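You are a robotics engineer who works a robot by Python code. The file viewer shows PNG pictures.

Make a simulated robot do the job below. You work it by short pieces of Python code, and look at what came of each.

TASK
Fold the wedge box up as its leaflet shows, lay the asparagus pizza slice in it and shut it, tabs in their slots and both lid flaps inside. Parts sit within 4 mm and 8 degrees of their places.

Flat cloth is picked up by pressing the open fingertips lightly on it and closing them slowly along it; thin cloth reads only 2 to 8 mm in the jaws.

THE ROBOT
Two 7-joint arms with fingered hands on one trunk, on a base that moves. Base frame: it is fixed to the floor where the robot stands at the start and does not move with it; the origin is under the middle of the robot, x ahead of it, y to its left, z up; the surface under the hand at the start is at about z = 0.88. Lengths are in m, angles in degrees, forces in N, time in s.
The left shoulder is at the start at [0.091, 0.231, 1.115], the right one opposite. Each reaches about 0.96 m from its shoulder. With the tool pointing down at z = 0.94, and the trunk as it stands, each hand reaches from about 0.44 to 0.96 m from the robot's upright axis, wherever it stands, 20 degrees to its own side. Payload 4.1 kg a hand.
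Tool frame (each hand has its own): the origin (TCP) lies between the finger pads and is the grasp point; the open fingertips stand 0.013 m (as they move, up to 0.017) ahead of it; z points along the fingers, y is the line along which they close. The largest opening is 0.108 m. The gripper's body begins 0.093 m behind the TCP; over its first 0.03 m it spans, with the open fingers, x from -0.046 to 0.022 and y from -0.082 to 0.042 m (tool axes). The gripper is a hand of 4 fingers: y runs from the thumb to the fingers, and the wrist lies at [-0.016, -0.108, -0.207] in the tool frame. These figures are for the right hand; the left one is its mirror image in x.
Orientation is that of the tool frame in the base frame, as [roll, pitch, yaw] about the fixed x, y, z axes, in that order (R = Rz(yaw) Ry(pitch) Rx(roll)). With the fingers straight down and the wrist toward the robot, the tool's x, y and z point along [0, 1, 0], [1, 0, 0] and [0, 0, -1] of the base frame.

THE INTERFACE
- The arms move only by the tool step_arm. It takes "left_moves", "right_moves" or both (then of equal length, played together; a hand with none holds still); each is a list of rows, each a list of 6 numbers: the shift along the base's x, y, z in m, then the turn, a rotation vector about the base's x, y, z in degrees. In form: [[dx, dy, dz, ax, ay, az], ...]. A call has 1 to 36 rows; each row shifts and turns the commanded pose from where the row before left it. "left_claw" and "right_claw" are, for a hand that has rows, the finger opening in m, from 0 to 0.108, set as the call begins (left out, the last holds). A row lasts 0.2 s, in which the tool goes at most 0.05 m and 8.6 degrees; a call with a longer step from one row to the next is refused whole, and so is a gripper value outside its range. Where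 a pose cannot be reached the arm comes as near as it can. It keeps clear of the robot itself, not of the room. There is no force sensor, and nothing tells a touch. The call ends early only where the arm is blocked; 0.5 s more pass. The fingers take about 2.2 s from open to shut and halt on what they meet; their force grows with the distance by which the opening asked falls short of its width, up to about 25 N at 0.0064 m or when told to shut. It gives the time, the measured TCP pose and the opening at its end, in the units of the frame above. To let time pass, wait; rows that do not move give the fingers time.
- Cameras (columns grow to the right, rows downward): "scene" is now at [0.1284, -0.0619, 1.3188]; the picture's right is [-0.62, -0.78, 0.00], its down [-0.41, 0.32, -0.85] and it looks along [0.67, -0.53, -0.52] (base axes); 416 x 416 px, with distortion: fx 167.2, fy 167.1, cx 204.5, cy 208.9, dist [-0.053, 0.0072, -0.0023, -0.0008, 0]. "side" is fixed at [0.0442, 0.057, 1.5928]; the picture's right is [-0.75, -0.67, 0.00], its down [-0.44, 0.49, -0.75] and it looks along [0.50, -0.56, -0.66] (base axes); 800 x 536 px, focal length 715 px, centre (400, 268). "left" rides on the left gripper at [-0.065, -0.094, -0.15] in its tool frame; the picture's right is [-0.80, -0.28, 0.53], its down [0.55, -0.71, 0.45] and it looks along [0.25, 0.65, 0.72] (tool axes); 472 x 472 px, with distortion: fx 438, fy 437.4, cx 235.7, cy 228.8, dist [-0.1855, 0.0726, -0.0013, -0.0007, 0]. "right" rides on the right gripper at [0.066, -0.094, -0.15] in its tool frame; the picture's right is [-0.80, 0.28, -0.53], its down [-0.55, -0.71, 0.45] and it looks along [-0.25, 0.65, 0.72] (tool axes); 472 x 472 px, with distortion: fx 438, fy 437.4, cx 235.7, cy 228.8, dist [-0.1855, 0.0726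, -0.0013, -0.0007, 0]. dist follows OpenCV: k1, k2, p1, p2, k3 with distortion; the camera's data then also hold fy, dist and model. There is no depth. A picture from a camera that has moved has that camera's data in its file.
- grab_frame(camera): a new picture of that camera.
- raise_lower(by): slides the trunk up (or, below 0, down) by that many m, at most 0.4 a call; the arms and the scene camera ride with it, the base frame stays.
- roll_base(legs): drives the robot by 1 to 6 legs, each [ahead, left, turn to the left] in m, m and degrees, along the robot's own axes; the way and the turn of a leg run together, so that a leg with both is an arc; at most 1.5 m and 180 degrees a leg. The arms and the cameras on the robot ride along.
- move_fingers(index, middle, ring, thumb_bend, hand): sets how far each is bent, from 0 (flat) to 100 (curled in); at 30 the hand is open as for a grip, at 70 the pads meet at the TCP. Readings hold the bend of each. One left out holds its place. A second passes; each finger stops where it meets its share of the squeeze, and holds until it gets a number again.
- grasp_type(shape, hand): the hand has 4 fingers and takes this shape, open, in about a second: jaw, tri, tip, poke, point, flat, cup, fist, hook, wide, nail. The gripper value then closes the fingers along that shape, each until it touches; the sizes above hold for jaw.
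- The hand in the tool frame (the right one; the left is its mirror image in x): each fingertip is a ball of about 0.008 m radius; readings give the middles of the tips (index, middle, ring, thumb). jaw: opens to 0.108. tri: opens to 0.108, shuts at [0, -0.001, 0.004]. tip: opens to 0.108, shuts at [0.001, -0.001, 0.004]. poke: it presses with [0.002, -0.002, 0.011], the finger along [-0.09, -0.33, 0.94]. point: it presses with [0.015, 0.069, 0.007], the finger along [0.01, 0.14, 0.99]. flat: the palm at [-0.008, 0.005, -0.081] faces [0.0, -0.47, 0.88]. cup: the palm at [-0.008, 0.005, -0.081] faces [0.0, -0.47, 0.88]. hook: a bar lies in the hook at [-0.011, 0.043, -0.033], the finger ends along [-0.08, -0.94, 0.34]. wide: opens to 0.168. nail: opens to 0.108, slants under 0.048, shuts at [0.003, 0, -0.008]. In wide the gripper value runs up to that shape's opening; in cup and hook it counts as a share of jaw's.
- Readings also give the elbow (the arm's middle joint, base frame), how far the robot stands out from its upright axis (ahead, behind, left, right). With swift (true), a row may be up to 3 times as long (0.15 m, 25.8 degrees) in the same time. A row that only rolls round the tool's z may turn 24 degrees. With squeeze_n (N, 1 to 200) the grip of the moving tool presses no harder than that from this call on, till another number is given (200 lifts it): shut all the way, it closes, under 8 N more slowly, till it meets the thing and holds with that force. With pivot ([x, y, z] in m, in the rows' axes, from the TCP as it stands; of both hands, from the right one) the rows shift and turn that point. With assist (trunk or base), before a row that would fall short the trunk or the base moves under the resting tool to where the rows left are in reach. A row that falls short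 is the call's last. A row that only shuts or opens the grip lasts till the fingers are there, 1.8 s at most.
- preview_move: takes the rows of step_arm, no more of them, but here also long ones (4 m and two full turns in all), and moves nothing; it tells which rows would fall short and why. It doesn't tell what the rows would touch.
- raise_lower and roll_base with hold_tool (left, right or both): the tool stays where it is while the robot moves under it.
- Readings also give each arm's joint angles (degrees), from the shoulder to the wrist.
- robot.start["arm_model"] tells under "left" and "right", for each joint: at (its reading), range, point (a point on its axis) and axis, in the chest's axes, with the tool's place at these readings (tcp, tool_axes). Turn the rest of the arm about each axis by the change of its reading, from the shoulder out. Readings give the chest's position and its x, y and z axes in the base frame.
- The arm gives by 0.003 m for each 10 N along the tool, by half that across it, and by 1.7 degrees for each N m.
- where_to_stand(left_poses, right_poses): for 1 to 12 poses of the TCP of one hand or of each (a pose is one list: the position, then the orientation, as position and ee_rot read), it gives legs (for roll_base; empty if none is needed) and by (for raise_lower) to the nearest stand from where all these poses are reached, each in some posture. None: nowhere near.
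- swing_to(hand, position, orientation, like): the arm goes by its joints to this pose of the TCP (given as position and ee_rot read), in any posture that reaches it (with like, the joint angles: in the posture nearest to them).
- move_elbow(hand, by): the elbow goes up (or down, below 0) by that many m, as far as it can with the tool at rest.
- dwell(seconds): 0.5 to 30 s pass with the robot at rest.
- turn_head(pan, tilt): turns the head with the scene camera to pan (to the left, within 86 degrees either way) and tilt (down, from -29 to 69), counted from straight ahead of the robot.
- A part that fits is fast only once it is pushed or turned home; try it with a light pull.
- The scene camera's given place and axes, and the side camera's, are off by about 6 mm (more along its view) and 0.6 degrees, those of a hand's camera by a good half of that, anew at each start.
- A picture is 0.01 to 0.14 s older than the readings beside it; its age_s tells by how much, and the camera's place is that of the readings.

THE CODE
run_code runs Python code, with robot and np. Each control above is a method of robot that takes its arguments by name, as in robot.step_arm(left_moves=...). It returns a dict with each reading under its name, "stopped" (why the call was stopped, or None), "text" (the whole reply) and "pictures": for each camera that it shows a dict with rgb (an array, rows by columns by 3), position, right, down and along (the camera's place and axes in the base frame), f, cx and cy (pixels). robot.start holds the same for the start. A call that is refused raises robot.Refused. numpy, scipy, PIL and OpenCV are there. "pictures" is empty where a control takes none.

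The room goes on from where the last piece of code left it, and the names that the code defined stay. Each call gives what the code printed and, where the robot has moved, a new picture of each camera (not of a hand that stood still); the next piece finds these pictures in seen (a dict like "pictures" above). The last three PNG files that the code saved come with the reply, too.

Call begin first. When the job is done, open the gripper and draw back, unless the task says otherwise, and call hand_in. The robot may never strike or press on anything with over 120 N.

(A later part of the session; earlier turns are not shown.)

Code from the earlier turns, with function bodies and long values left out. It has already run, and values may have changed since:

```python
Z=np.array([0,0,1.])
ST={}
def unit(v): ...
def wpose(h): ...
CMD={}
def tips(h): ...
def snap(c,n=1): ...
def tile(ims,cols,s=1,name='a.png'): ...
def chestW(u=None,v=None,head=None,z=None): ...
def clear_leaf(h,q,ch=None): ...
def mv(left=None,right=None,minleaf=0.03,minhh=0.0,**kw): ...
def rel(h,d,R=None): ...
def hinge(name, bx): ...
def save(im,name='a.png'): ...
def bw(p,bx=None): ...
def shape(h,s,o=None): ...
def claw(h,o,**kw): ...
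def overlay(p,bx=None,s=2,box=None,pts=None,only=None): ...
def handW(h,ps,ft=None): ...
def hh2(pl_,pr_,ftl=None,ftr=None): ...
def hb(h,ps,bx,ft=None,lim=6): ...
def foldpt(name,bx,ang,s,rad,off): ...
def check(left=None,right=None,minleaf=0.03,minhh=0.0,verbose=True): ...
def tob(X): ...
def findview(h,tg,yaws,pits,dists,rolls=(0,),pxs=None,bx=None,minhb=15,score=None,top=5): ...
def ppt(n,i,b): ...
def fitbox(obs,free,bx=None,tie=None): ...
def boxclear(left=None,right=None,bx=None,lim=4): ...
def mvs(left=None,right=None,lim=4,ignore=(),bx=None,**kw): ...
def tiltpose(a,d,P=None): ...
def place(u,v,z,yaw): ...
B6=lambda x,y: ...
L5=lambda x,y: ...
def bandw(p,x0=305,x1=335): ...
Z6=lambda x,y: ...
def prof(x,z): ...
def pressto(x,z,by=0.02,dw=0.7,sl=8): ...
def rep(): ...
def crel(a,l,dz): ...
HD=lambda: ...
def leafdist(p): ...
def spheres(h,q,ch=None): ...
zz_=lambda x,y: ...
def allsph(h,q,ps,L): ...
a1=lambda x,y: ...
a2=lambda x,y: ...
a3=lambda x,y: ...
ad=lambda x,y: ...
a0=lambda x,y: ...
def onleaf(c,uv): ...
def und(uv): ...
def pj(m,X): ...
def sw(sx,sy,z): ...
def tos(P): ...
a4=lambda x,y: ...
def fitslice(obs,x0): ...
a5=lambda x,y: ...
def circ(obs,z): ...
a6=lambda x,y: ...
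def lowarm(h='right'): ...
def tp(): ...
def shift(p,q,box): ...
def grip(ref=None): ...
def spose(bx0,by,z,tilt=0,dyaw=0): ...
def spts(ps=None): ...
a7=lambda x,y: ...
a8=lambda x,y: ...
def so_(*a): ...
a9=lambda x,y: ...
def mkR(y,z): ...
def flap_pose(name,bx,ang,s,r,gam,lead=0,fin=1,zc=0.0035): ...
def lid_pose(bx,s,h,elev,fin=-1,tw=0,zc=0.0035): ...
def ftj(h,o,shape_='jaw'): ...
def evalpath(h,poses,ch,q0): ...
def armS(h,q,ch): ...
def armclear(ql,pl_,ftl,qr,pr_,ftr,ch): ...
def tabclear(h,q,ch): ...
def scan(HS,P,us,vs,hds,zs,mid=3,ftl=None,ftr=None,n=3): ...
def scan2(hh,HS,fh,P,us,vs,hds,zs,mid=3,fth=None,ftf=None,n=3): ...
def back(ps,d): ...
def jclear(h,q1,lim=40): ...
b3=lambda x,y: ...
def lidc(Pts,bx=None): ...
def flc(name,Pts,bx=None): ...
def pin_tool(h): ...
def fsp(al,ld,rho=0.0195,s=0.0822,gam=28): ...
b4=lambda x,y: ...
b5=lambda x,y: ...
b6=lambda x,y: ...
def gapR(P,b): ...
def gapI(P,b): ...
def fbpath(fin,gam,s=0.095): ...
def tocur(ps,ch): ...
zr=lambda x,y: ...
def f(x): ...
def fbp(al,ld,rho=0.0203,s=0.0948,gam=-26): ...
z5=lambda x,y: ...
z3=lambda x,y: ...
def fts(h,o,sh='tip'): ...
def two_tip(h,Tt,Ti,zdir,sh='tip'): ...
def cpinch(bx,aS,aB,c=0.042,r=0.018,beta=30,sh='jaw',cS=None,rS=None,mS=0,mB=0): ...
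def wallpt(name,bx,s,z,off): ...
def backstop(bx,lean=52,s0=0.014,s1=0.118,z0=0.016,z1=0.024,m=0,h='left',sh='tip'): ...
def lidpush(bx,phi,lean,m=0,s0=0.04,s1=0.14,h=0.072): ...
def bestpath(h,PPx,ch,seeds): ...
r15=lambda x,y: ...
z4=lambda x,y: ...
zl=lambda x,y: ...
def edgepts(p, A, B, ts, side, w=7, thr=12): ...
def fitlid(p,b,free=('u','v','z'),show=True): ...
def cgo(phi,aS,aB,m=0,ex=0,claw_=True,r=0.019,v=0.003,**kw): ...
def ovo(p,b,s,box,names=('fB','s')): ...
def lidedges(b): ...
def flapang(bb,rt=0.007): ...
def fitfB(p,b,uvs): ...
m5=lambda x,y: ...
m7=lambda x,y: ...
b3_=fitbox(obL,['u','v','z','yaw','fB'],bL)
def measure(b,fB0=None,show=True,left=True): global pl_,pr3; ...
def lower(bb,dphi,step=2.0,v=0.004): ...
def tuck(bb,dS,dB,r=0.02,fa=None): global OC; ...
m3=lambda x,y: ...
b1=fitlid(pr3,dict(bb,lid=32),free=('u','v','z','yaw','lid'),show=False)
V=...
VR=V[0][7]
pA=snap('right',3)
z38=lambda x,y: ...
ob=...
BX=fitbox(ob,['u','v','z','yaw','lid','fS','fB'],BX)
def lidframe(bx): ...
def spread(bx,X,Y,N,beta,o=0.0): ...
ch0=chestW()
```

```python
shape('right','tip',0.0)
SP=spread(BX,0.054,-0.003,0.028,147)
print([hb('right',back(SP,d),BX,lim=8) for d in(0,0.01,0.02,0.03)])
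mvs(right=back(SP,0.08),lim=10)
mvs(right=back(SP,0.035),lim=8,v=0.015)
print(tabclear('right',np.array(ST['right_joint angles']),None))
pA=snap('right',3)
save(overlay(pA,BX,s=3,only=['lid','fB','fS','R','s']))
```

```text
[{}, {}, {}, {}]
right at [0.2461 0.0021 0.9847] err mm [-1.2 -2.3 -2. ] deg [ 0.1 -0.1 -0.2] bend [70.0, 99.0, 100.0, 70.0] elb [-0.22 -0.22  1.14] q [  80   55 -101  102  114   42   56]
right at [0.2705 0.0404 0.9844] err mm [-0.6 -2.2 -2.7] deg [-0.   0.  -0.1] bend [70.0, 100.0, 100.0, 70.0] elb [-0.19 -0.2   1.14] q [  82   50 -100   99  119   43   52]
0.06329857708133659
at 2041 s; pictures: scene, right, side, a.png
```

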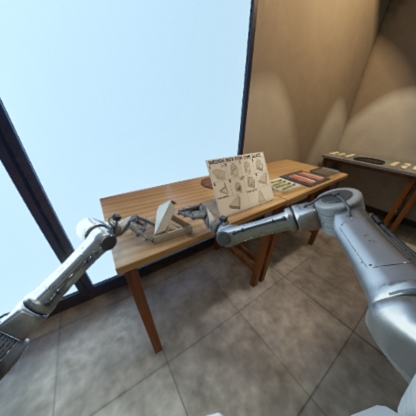

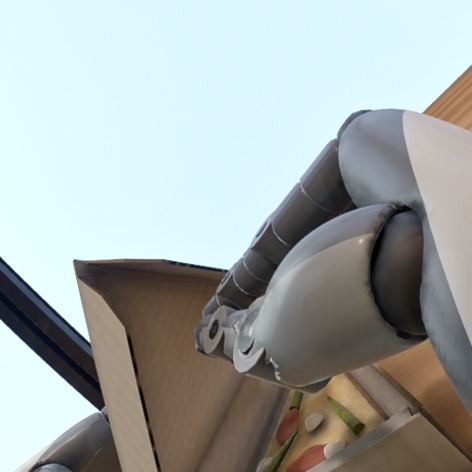

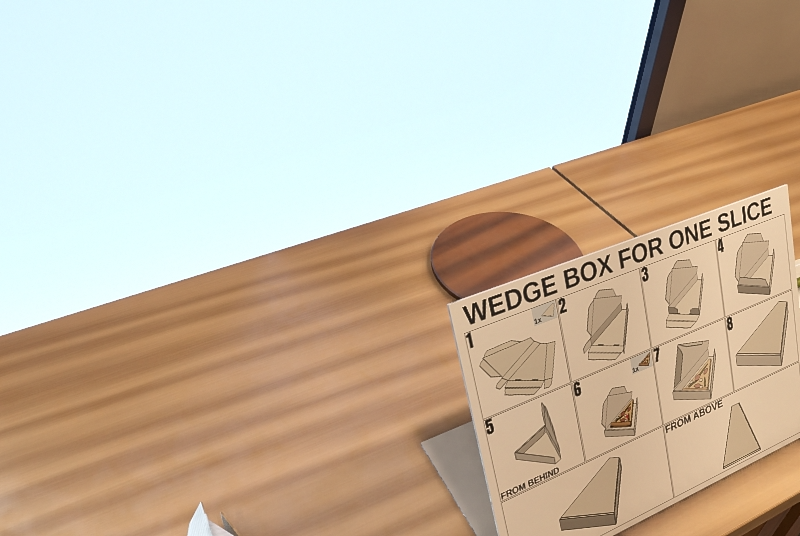

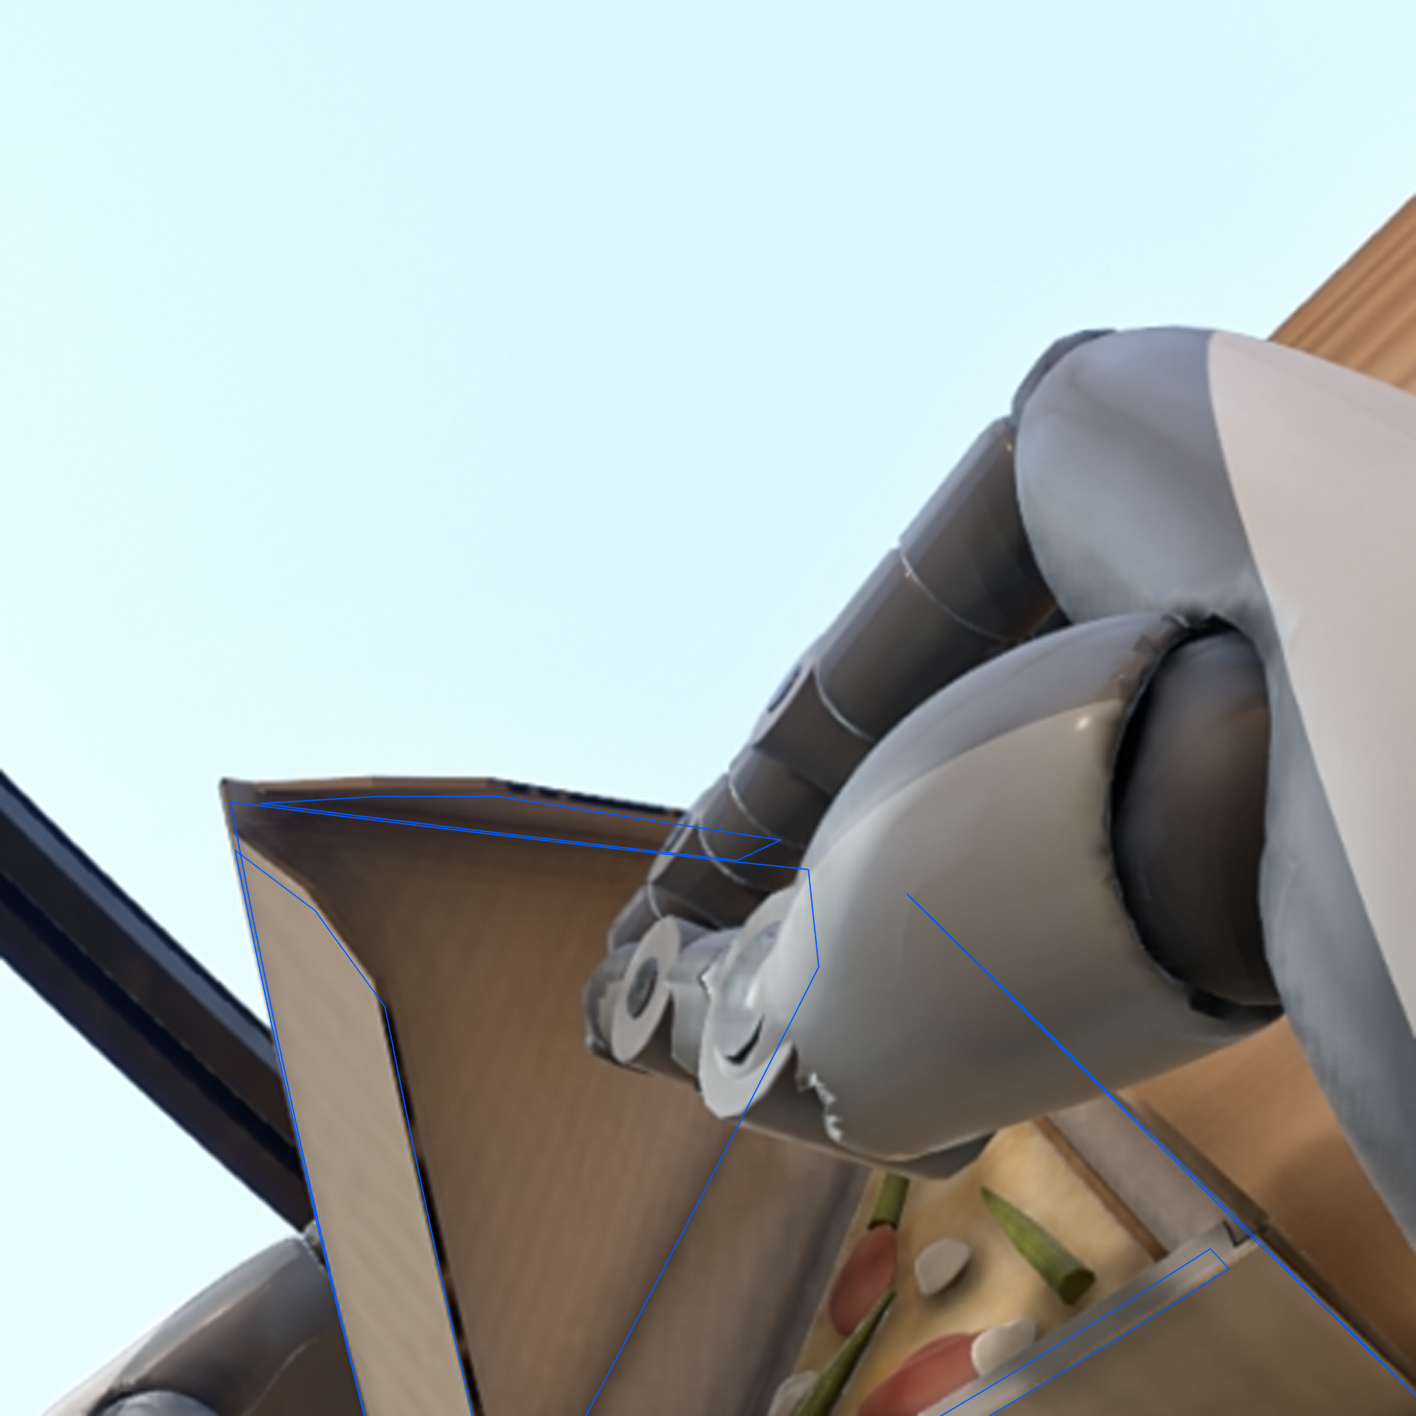

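```python
ob=[(pA,'lid',2,a7(222,778)),(pA,'fS',3,a7(372,776)),(pA,'fS',2,a7(495,779)),(pA,'fB',0,a7(231,836)),(pA,'fB',1,a7(305,893)),(pA,'fB',2,a7(374,988))]
BY=fitbox(ob,['u','v','z'],BX)
OFFR=CMD['right'][0]-wpose('right')[0]
SP=spread(BY,0.052,-0.002,0.026,147);SP=(SP[0]+OFFR,SP[1])
mv(right=back(SP,0.025),v=0.01,quiet=True);mv(right=SP,v=0.006)
p1=snap('right',2)
claw('right',0.03);p2=snap('right',2)
claw('right',0.04);p3=snap('right',2)
print(flc('fS',tips('right')[[0]],BY),flc('fB',tips('right')[[3]],BY))
tile([overlay(p,BY,s=2,only=['lid','fB','fS'],box=(60,170,300,472)) for p in(p1,p2,p3)],3)
```

```text
{'u': 0.2457, 'v': 0.088, 'z': 0.8831} res [ 0.1  1.6 -0.5  0.4 -0.8 -0.6 -1.3 -1.4  0.8 -0.4  1.4  0.4]
right at [0.2892 0.0699 0.9922] err mm [ 0.3 -2.4 -3.3] deg [ 0.   0.  -0.1] bend [69.0, 100.0, 100.0, 70.0] elb [-0.17 -0.18  1.13] q [ 83  46 -99  97 124  42  48]
[[ 53.2  28.  109.4]] [[ 95.5  29.2 108.6]]
at 2047 s; pictures: scene, right, side, a.png
```

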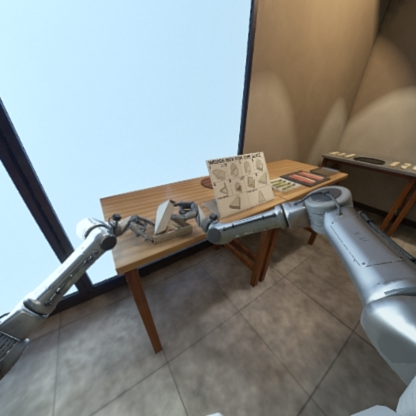

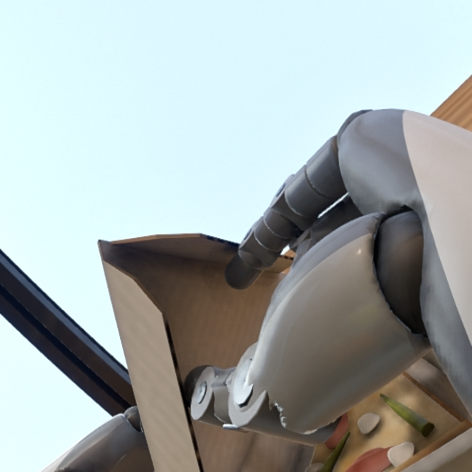

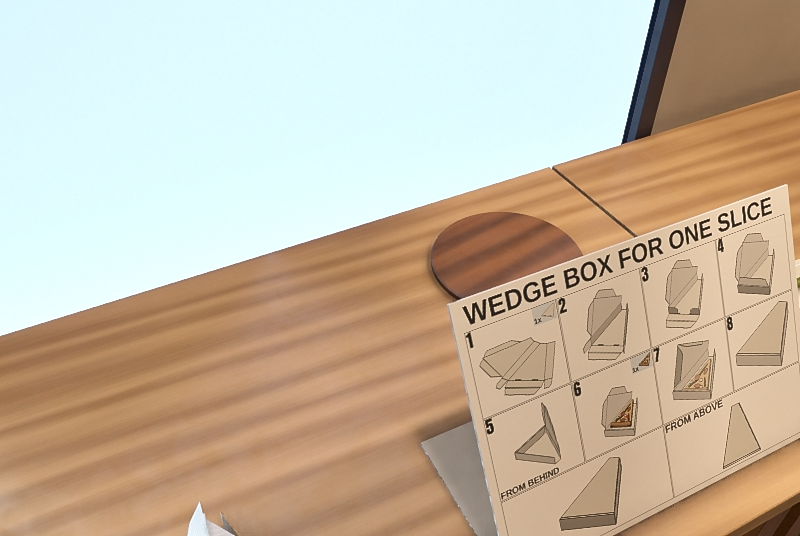

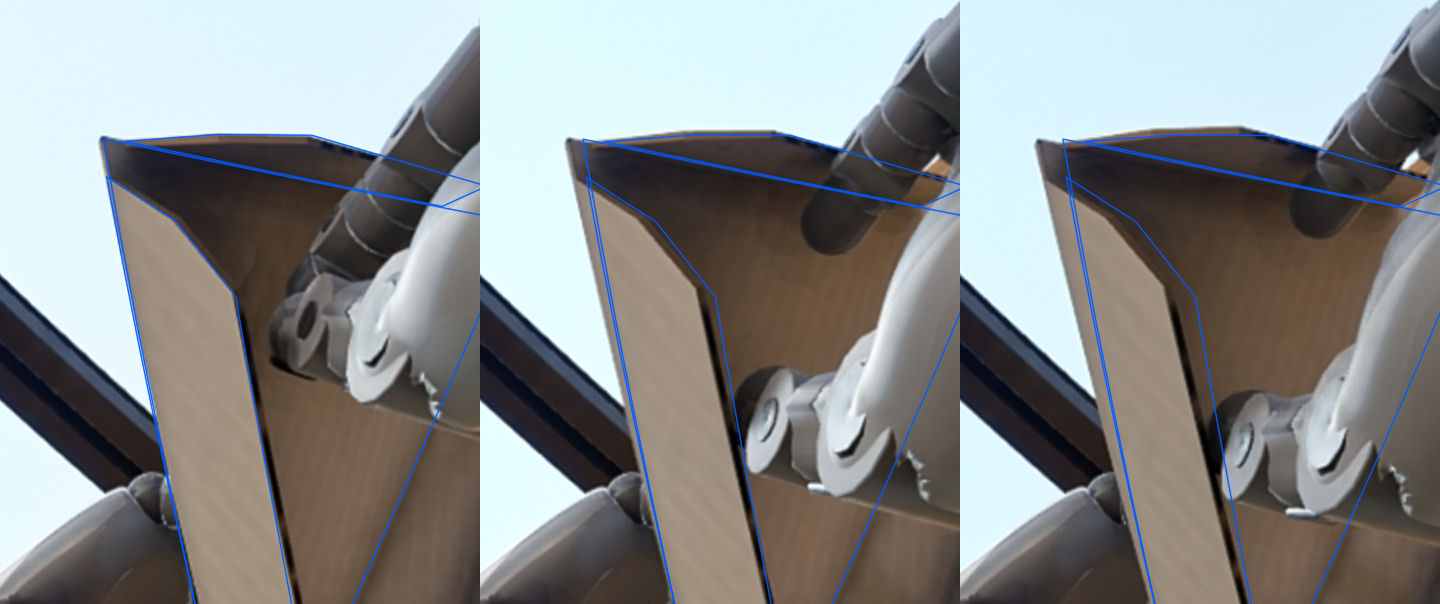

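```python
t2=lambda x,y,k:((x-480*k+.5)/2-.5+60,(y+.5)/2-.5+170)
ob=[(p3,'lid',2,t2(1036,138,2)),(p3,'fS',3,t2(1150,129,2)),(p3,'fS',2,t2(1241,126,2)),(p3,'fB',0,t2(1043,181,2)),(p3,'fB',1,t2(1104,217,2)),(p3,'fB',2,t2(1163,287,2))]
BY=fitbox(ob,['u','v','lid','fS','fB'],BY)
claw('right',0.024)
SP=spread(BY,0.050,-0.002,0.018,150);SP=(SP[0]+OFFR,SP[1]);print(SP[0]-CMD['right'][0])
mv(right=SP,v=0.004,w=2)
p1=snap('right',2)
claw('right',0.04);p2=snap('right',2)
claw('right',0.05);p3=snap('right',2)
print(flc('fS',tips('right')[[0]],BY),flc('fB',tips('right')[[3]],BY))
tile([overlay(p,BY,s=2,only=['lid','fB','fS'],box=(60,170,300,472)) for p in(p1,p2,p3)],3)
```

```text
{'u': 0.246, 'v': 0.0877, 'lid': 29.7804, 'fS': 84.6192, 'fB': 79.0523} res [ 0.6  1.1 -0.3  0.2 -0.1 -0.1 -0.7 -1.9  0.6 -0.1 -0.1  0.6]
[0.0036 0.0088 0.0093]
right at [0.2919 0.0793 1.0028] err mm [-0.6 -1.8 -2. ] deg [ 0.1 -0.  -0.4] bend [61.0, 93.0, 95.0, 61.0] elb [-0.17 -0.18  1.14] q [ 84  46 -98  97 124  42  48]
[[ 53.3  17.6 105.2]] [[93.2 19.3 98.3]]
at 2053 s; pictures: scene, right, side, a.png
```

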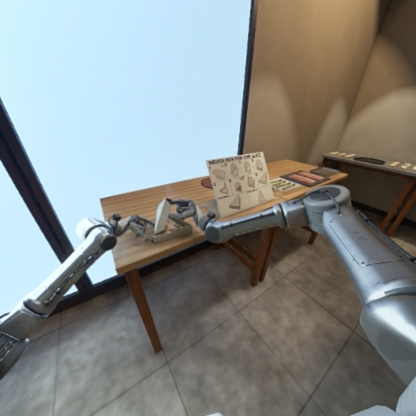

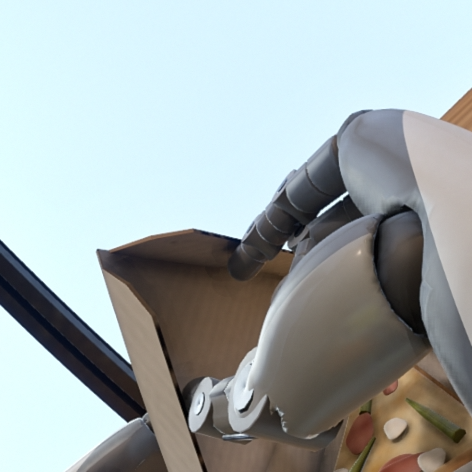

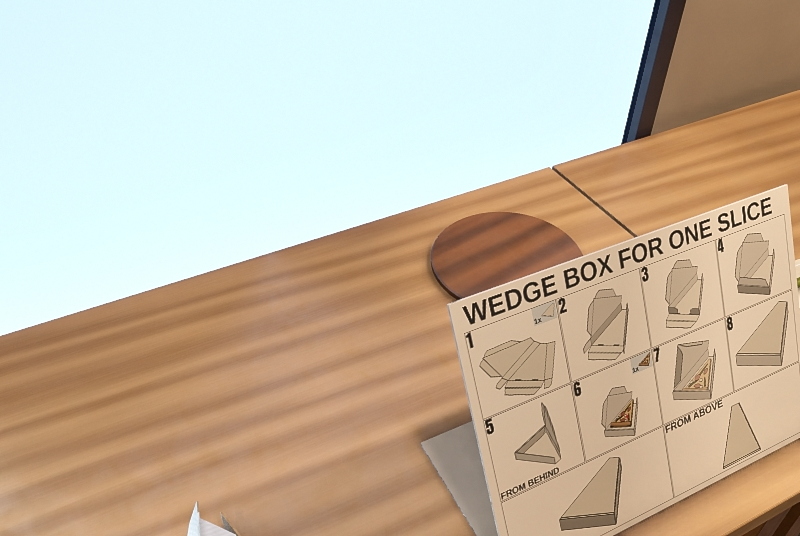

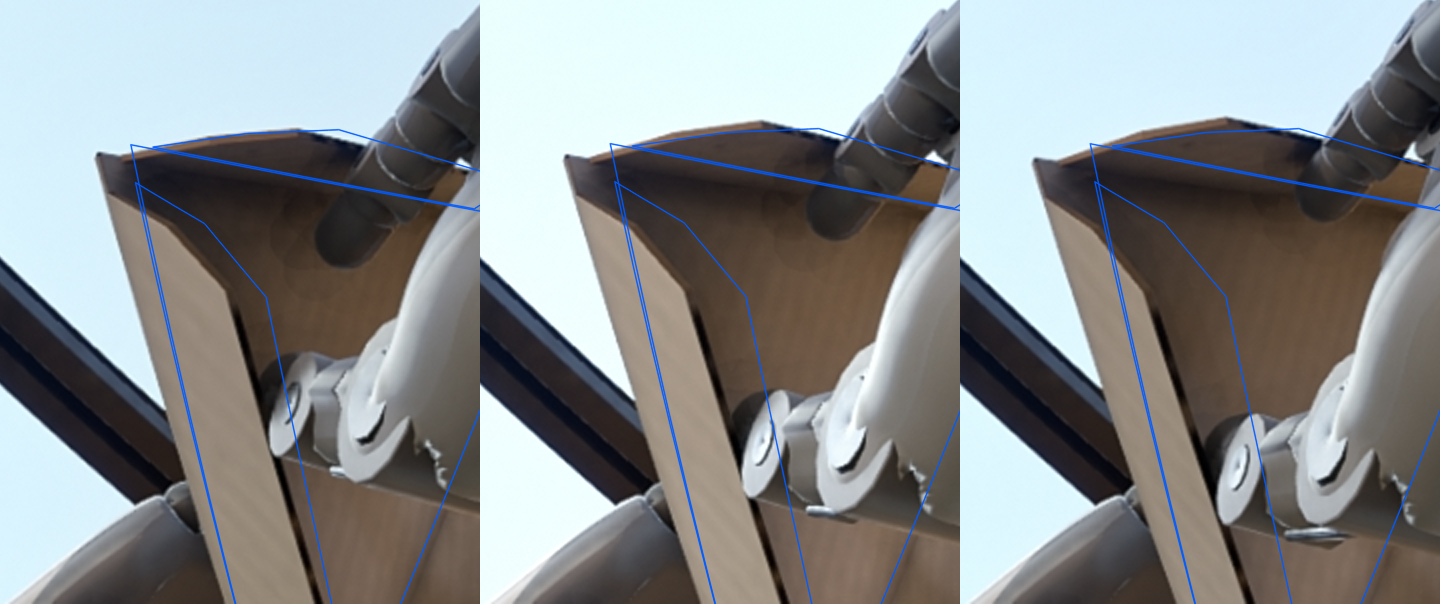

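```python
ob=[(p3,'lid',2,t2(1032,157,2)),(p3,'fS',3,t2(1144,130,2)),(p3,'fS',2,t2(1226,116,2)),(p3,'fB',0,t2(1045,199,2)),(p3,'fB',1,t2(1094,233,2)),(p3,'fB',2,t2(1143,297,2))]
BZ=fitbox(ob,['u','v','lid','fS','fB'],BY)
print(flc('fS',tips('right')[[0]],BZ),flc('fB',tips('right')[[3]],BZ))
claw('right',0.06);p4=snap('right',2)
save(overlay(p4,BZ,s=4,only=['lid','fB','fS'],box=(60,170,300,472)))
```

```text
{'u': 0.2481, 'v': 0.0908, 'lid': 24.5859, 'fS': 77.0323, 'fB': 73.2306} res [ 2.1  1.7 -1.6  0.8  1.  -0.5 -1.3 -1.6 -0.6 -1.1  0.4  0.7]
[[ 53.   31.3 100.1]] [[92.4 31.1 94.3]]
at 2055 s; pictures: scene, right, side, a.png
```

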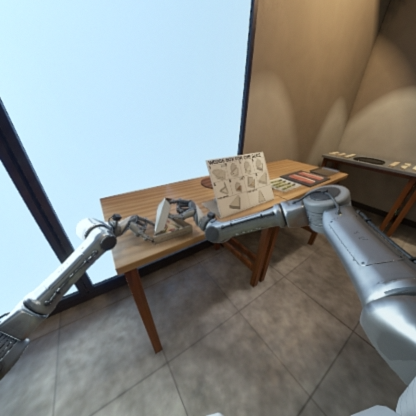

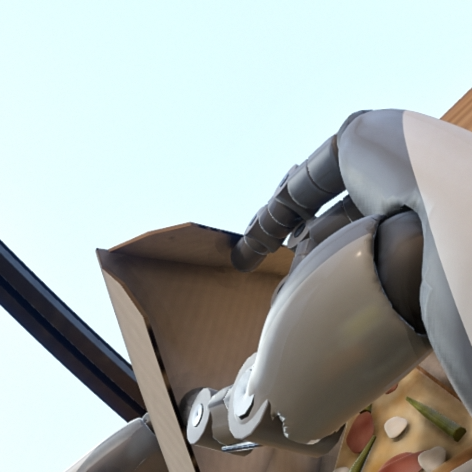

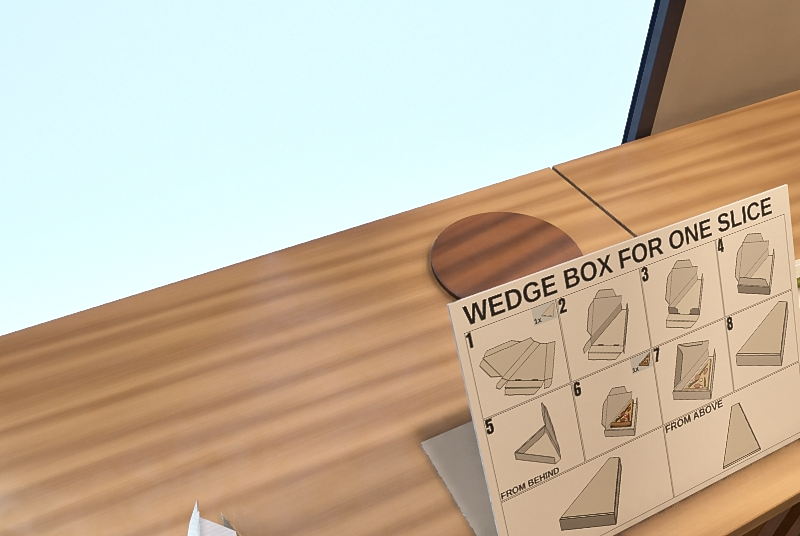

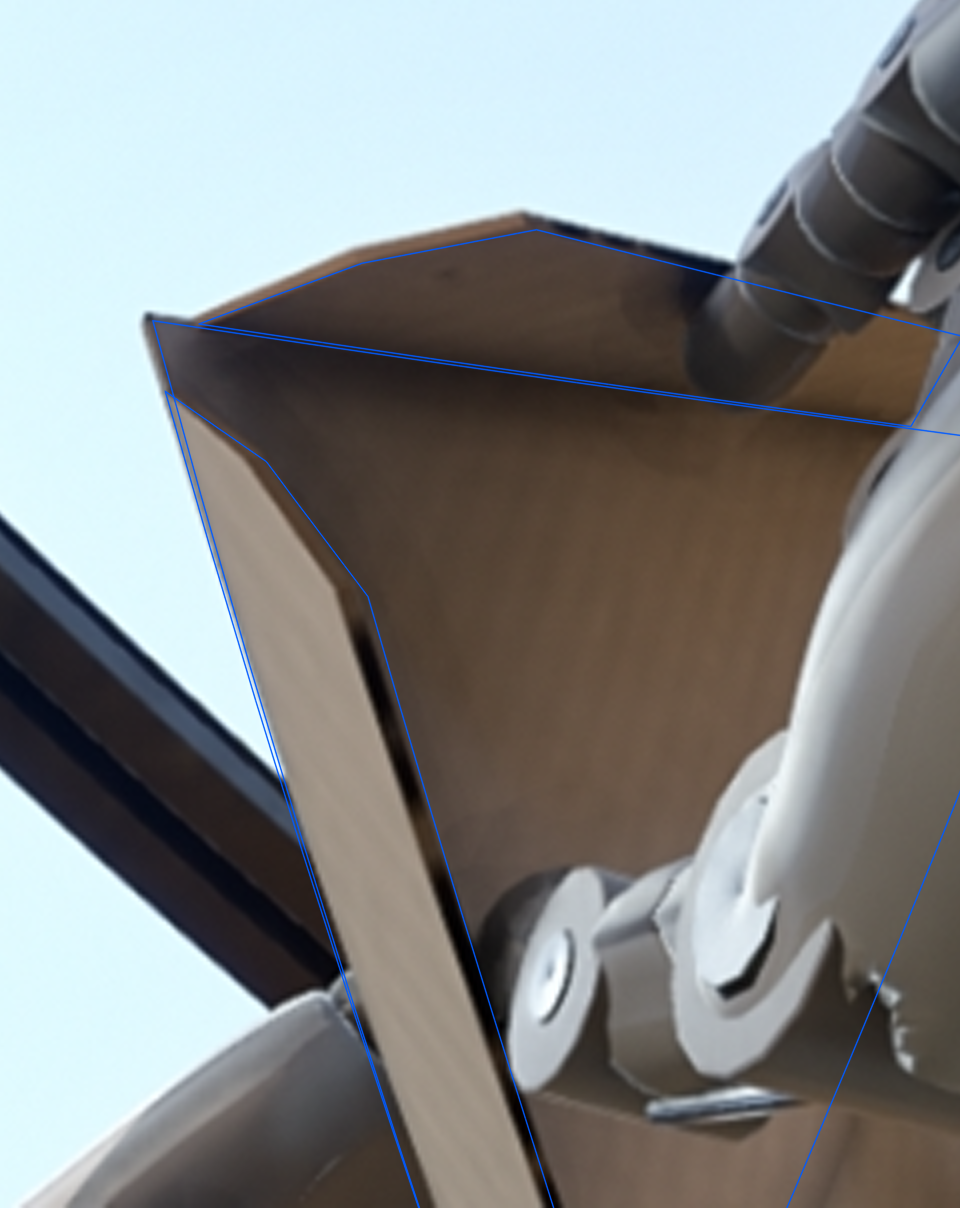

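```python
claw('right',0.065)
claw('right',0.02)
p0=CMD['right']
mv(right=back(p0,0.04),v=0.012,quiet=True)
mv(right=back(p0,0.09),quiet=True)
BX=dict(BX,lid=24.5,fS=71,fB=65)
claw('right',0.08)
mvs(right=VR,lim=12)
pA=snap('right',3);pl_=snap('left',2)
save(overlay(pA,BX,s=3.8,only=['lid','fB','fS','R','s'],box=(0,50,300,422)))
```

```text
right at [ 0.2575 -0.0133  1.0077] err mm [ 0.3 -1.3 -1.2] deg [ 0.   0.3 -0. ] bend [40.0, 93.0, 95.0, 39.0] elb [-0.2  -0.16  1.3 ] q [ 111   51 -131   91   60   18   75]
at 2065 s; pictures: scene, right, side, a.png
```

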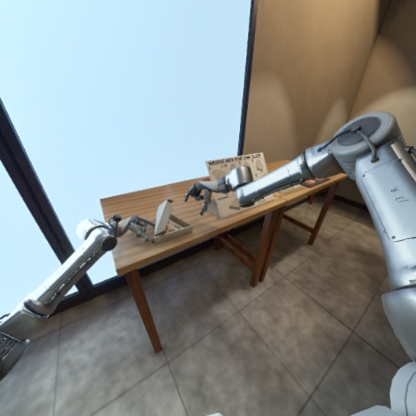

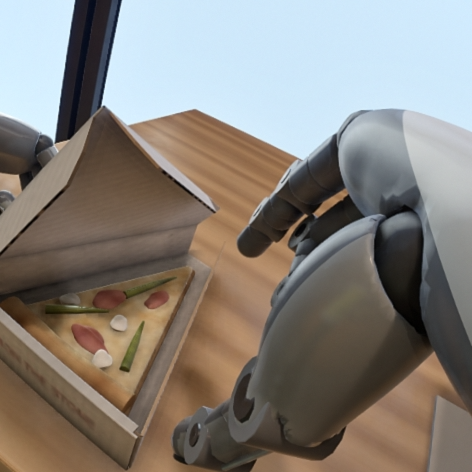

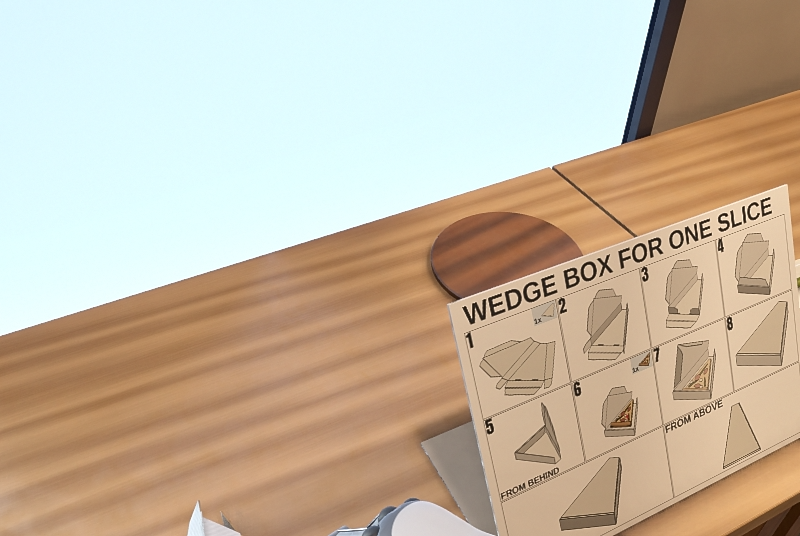

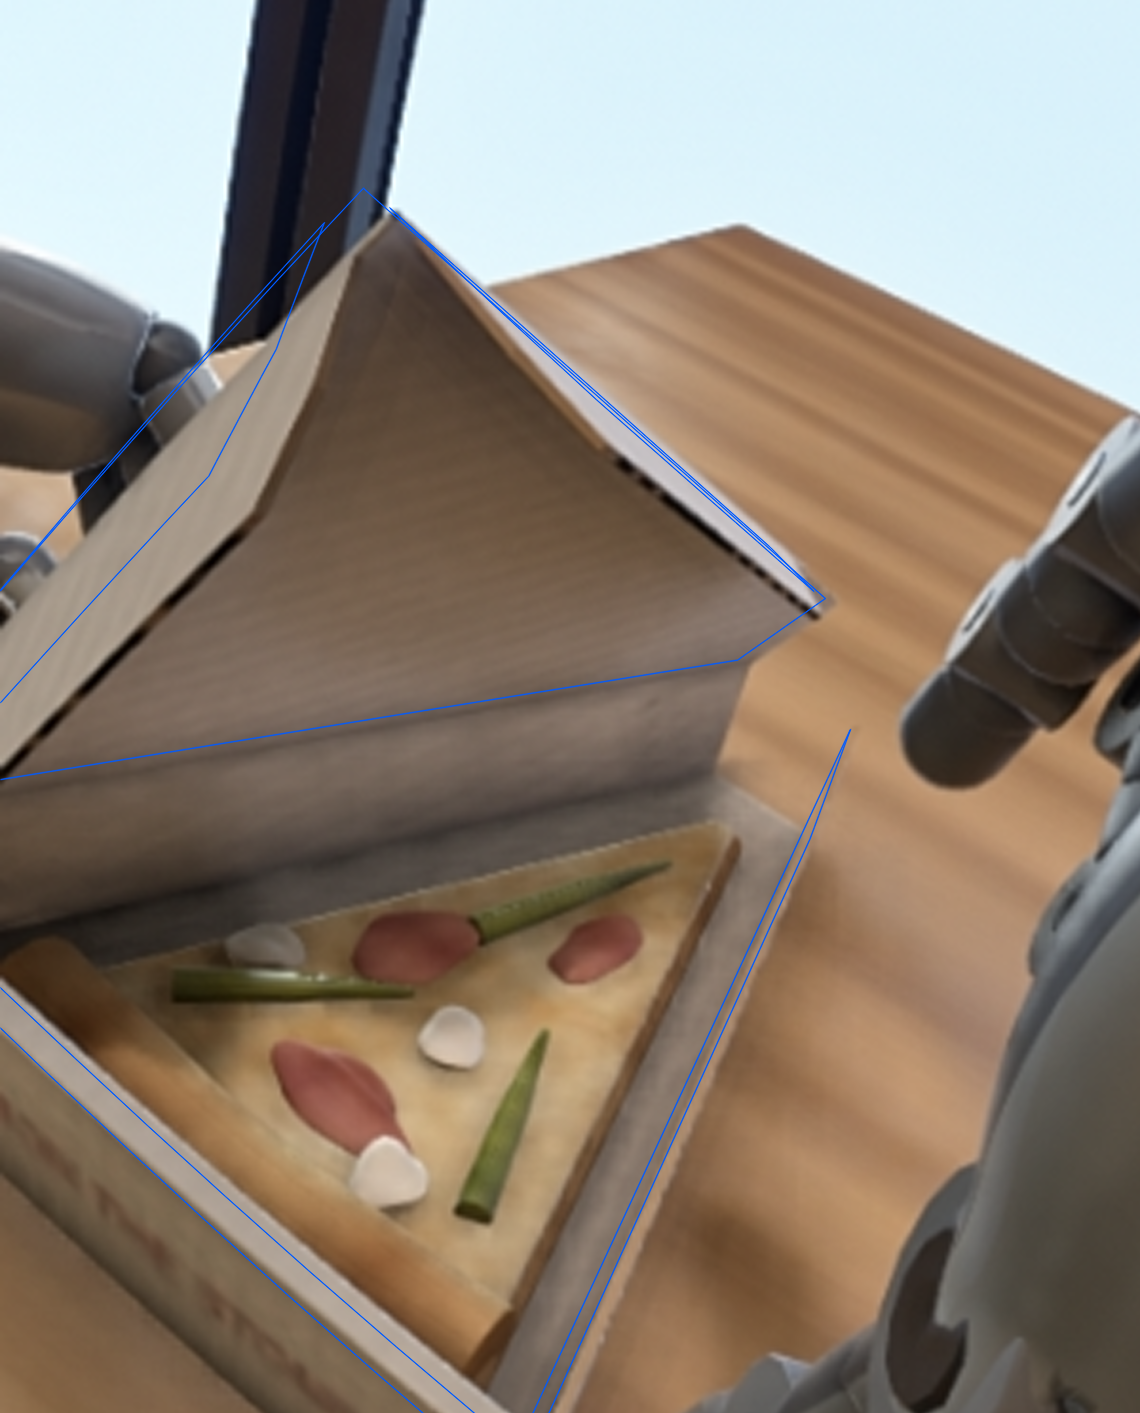

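```python
ob=[(pA,'lid',2,z38(394,210)),(pA,'lid',1,z38(832,601)),(pA,'fS',4,z38(418,231)),(pA,'fS',3,z38(524,351)),(pA,'fS',2,z38(610,447)),(pA,'fS',1,z38(820,612)),(pA,'fB',0,z38(353,255)),(pA,'fB',1,z38(316,385)),(pA,'fB',2,z38(251,511)),(pA,'R',1,z38(857,724))]
BX=fitbox(ob,['u','v','z','yaw','lid','fS','fB'],BX)
save(overlay(pA,BX,s=2.5,only=['lid','fB','fS','R','s'],box=(0,50,300,472)))
print(wpose('left')[0],CMD['left'][0])
# where is the curled middle finger really: project model spheres in both cameras
S,N=handW('right',wpose('right'));idx=[i for i,n in enumerate(N) if n[:2] in('f1','f0')]
pS=snap('side');save(overlay(pS,None,s=4,pts=S[idx,:3],box=(300,440,480,536)),'b.png')
```

```text
{'u': 0.2478, 'v': 0.087, 'z': 0.8819, 'yaw': -3.8441, 'lid': 26.2394, 'fS': 76.3826, 'fB': 67.9833} res [ 0.5  1.4  0.1 -0.8  0.9  0.8 -1.6 -1.5  0.6 -0.2 -0.5  0.4  0.5 -1.6 -0.5 -0.2 -0.2  1.1  0.   0.6]
[0.315  0.1594 0.9034] [0.3153 0.1624 0.9042]
at 2065 s; pictures: a.png, b.png
```

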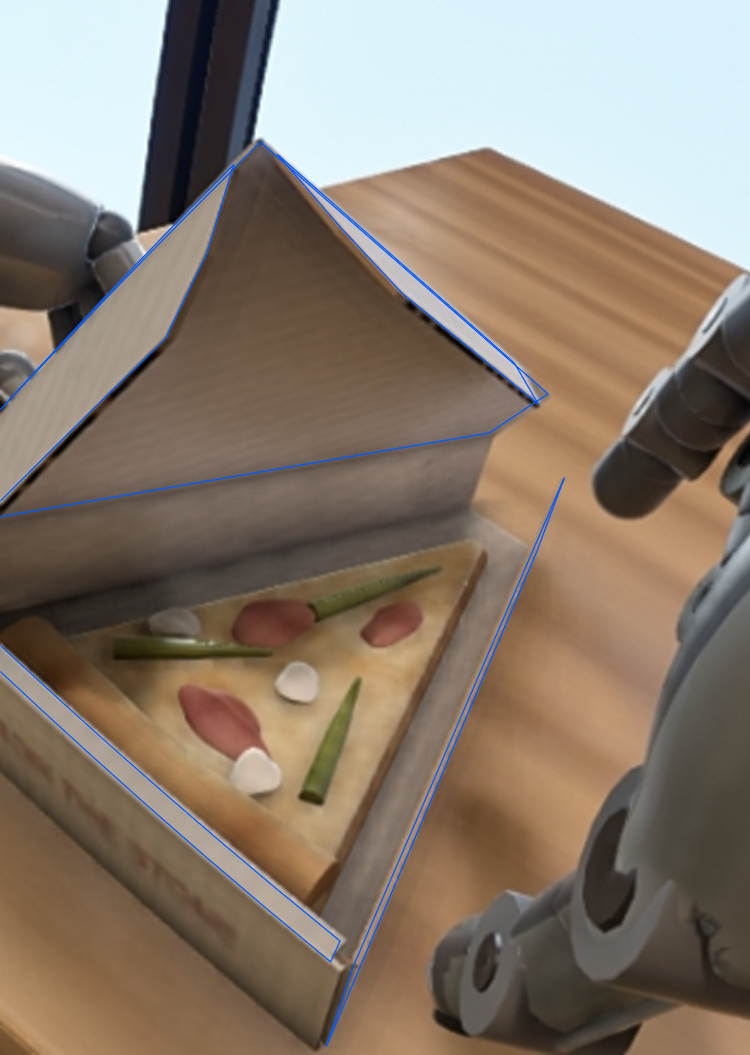

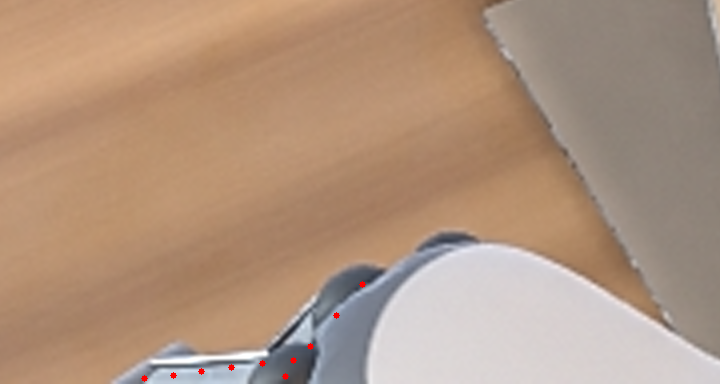

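```python
def cp2(bx,phi,aS,aB,beta,c=0.056,r=0.019,m=0,rt=0.0058):
    b=dict(bx,lid=90-phi)
    Ti=foldpt('fS',b,aS,c-0.006,r,-(rt+m));Tt=foldpt('fB',b,aB,0.157-c,r,-(rt+m))
    o,a,out,n=hinge('lid',b);y=unit(Ti-Tt);x=unit(np.cross(y,n))
    return two_tip('right',Tt,Ti,n*np.cos(np.radians(beta))+x*np.sin(np.radians(beta)),'tip')
Lp=wpose('left');ch0=chestW()
for beta in(22,28,34,42):
    o_=[]
    for phi in(64,55,45,35,15):
        ps,o=cp2(BX,phi,90,90,beta);ft=fts('right',o)
        o_.append((phi,hh2(Lp,ps,None,ft)[0],hh2(backstop(BX,lean=64,s0=0.016,s1=0.116)[0],ps,None,ft)[0]))
    print(beta,round(o,4),o_,hb('right',ps,dict(BX,lid=75,fS=90,fB=90),ft,lim=4))
S,N=handW('right',cp2(BX,45,90,90,26)[0],fts('right',0.06));C,eX,eY,n=lidframe(dict(BX,lid=45))
print([(nm,np.round([(s[:3]-C)@eX*1000,(s[:3]-C)@eY*1000,(s[:3]-C)@n*1000]).tolist()) for s,nm in zip(S,N) if nm in('f1m','f1d','f2m')])
PPx=[cp2(BX,phi,90,90,beta)[0] for phi,beta in[(64,42),(55,35),(45,27),(35,27),(25,27),(15,27),(0,27)]]
Q,e,m=evalpath('right',PPx,ch0,[117,20,-102,82,72,-89,100]);print(Q.round().astype(int).tolist(),e,m)
```

```text
22 0.0598 [(64, -11, -10), (55, -9, 12), (45, 11, 40), (35, 37, 68), (15, 91, 103)] {'lid': {'f1m': 1, 'f2m': 2, 'f1d': 2}, 'fS': {'f0tip': -2, 'f1m': 2, 'f0d': 2}, 'fB': {'ttip': -2, 'td': 1, 'f2m': 3}, 'B': {'ttip': 0}, 'I': {'ttip': 1}}
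28 0.0598 [(64, -11, 4), (55, 2, 29), (45, 27, 57), (35, 54, 85), (15, 107, 104)] {'lid': {'f2m': -3, 'f1m': -1, 'f1d': 0}, 'fS': {'f0tip': -2, 'f1m': -1, 'f2m': 0}, 'fB': {'ttip': -2, 'f2m': 1, 'f2d': 2}, 'B': {'ttip': 0}, 'I': {'ttip': 1}}
34 0.0598 [(64, -3, 20), (55, 16, 46), (45, 43, 75), (35, 71, 103), (15, 107, 104)] {'lid': {'f2m': -5, 'f1m': -4, 'f1d': -3}, 'fS': {'f1m': -4, 'f0tip': -2, 'f2m': -1}, 'fB': {'ttip': -2, 'f2m': 0, 'f2d': 1}, 'B': {'ttip': 0}, 'I': {'ttip': 1}}
42 0.0598 [(64, 15, 43), (55, 38, 69), (45, 66, 98), (35, 94, 109), (15, 107, 104)] {'lid': {'f1m': -8, 'f1d': -7, 'f2m': -2}, 'fS': {'f1m': -7, 'f0tip': -2, 'f1d': -1}, 'fB': {'ttip': -2, 'f1m': 0, 'f1d': 0}, 'B': {'ttip': 0}, 'I': {'ttip': 1}}
[('f1m', [17.0, 32.0, -9.0]), ('f1m', [18.0, 21.0, -9.0]), ('f1m', [18.0, 11.0, -9.0]), ('f1m', [19.0, 1.0, -9.0]), ('f1d', [19.0, 1.0, -9.0]), ('f1d', [16.0, -1.0, -15.0]), ('f1d', [14.0, -3.0, -21.0]), ('f2m', [-1.0, 22.0, -6.0]), ('f2m', [-0.0, 11.0, -7.0]), ('f2m', [0.0, 1.0, -8.0]), ('f2m', [1.0, -9.0, -8.0])]
[[112, 20, -108, 82, 64, -82, 96], [111, 22, -107, 84, 64, -82, 98], [109, 23, -107, 85, 65, -81, 99], [106, 29, -105, 90, 62, -75, 106], [102, 35, -103, 94, 57, -69, 112], [97, 39, -101, 97, 52, -62, 117], [87, 43, -96, 98, 43, -51, 125]] 0.039856787520272156 32.69996120058198
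at 2065 s; pictures: none, as the robot has not moved
```

```python
def knr(beta): return (35*np.cos(np.radians(beta))-10.5*np.sin(np.radians(beta))-9)/1000
def kn(bx,phi,beta,aS=82,aB=80,dr=0,c=0.056): return cp2(bx,phi,aS,aB,beta,c=c,r=knr(beta)+dr)
claw('right',0.088)
K0,o=kn(BX,63.8,42);print(o,hb('right',K0,BX,lim=6))
nl=hinge('lid',BX)[3]
up=lambda ps,d:(ps[0]-nl*d,ps[1])
mvs(right=rel('right',[0,0,0.07]),lim=12,quiet=True)
mvs(right=back(K0,0.06),lim=10)
mvs(right=(back(K0,0.012)[0]-nl*0.008,K0[1]),lim=2,v=0.01)
pr3=snap('right',2);pl_=snap('left',2)
bb=fitlid(pr3,BX,free=('u','v','z','yaw','lid'),show=False)
save(overlay(pr3,bb,s=3,only=['lid','fB','fS'],box=(0,60,380,472)));save(overlay(pl_,None,s=2.4,box=(130,40,472,472),pts=np.array([ppt('L',0,b3_),ppt('s',0,b3_)])),'b.png')
```

```text
0.062178753828312616 {'lid': {'f2m': 0, 'f1m': 3, 'f1d': 4}, 'fS': {'f1m': 3, 'f2m': 4, 'f1d': 5}, 'fB': {'f2m': 5, 'f1m': 5, 'f2d': 6}}
right at [0.2972 0.1198 1.0715] err mm [-0.2 -0.1 -3.1] deg [-0.1 -0.   0.5] bend [37.0, 93.0, 95.0, 36.0] elb [-0.1   0.11  1.36] q [ 130   13 -124   80   86  -68   96]
right at [0.3002 0.1047 1.0311] err mm [-1.6 -1.1 -3.7] deg [-0.  -0.1  0.5] bend [37.0, 93.0, 95.0, 36.0] elb [-0.09  0.09  1.34] q [ 126   14 -123   82   80  -69   99]
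{'u': 0.2469, 'v': 0.0872, 'z': 0.8825, 'yaw': -4.3654, 'lid': 25.9653} [8, 10, 8, 4] rms 0.45
at 2073 s; pictures: scene, right, side, a.png, b.png
```

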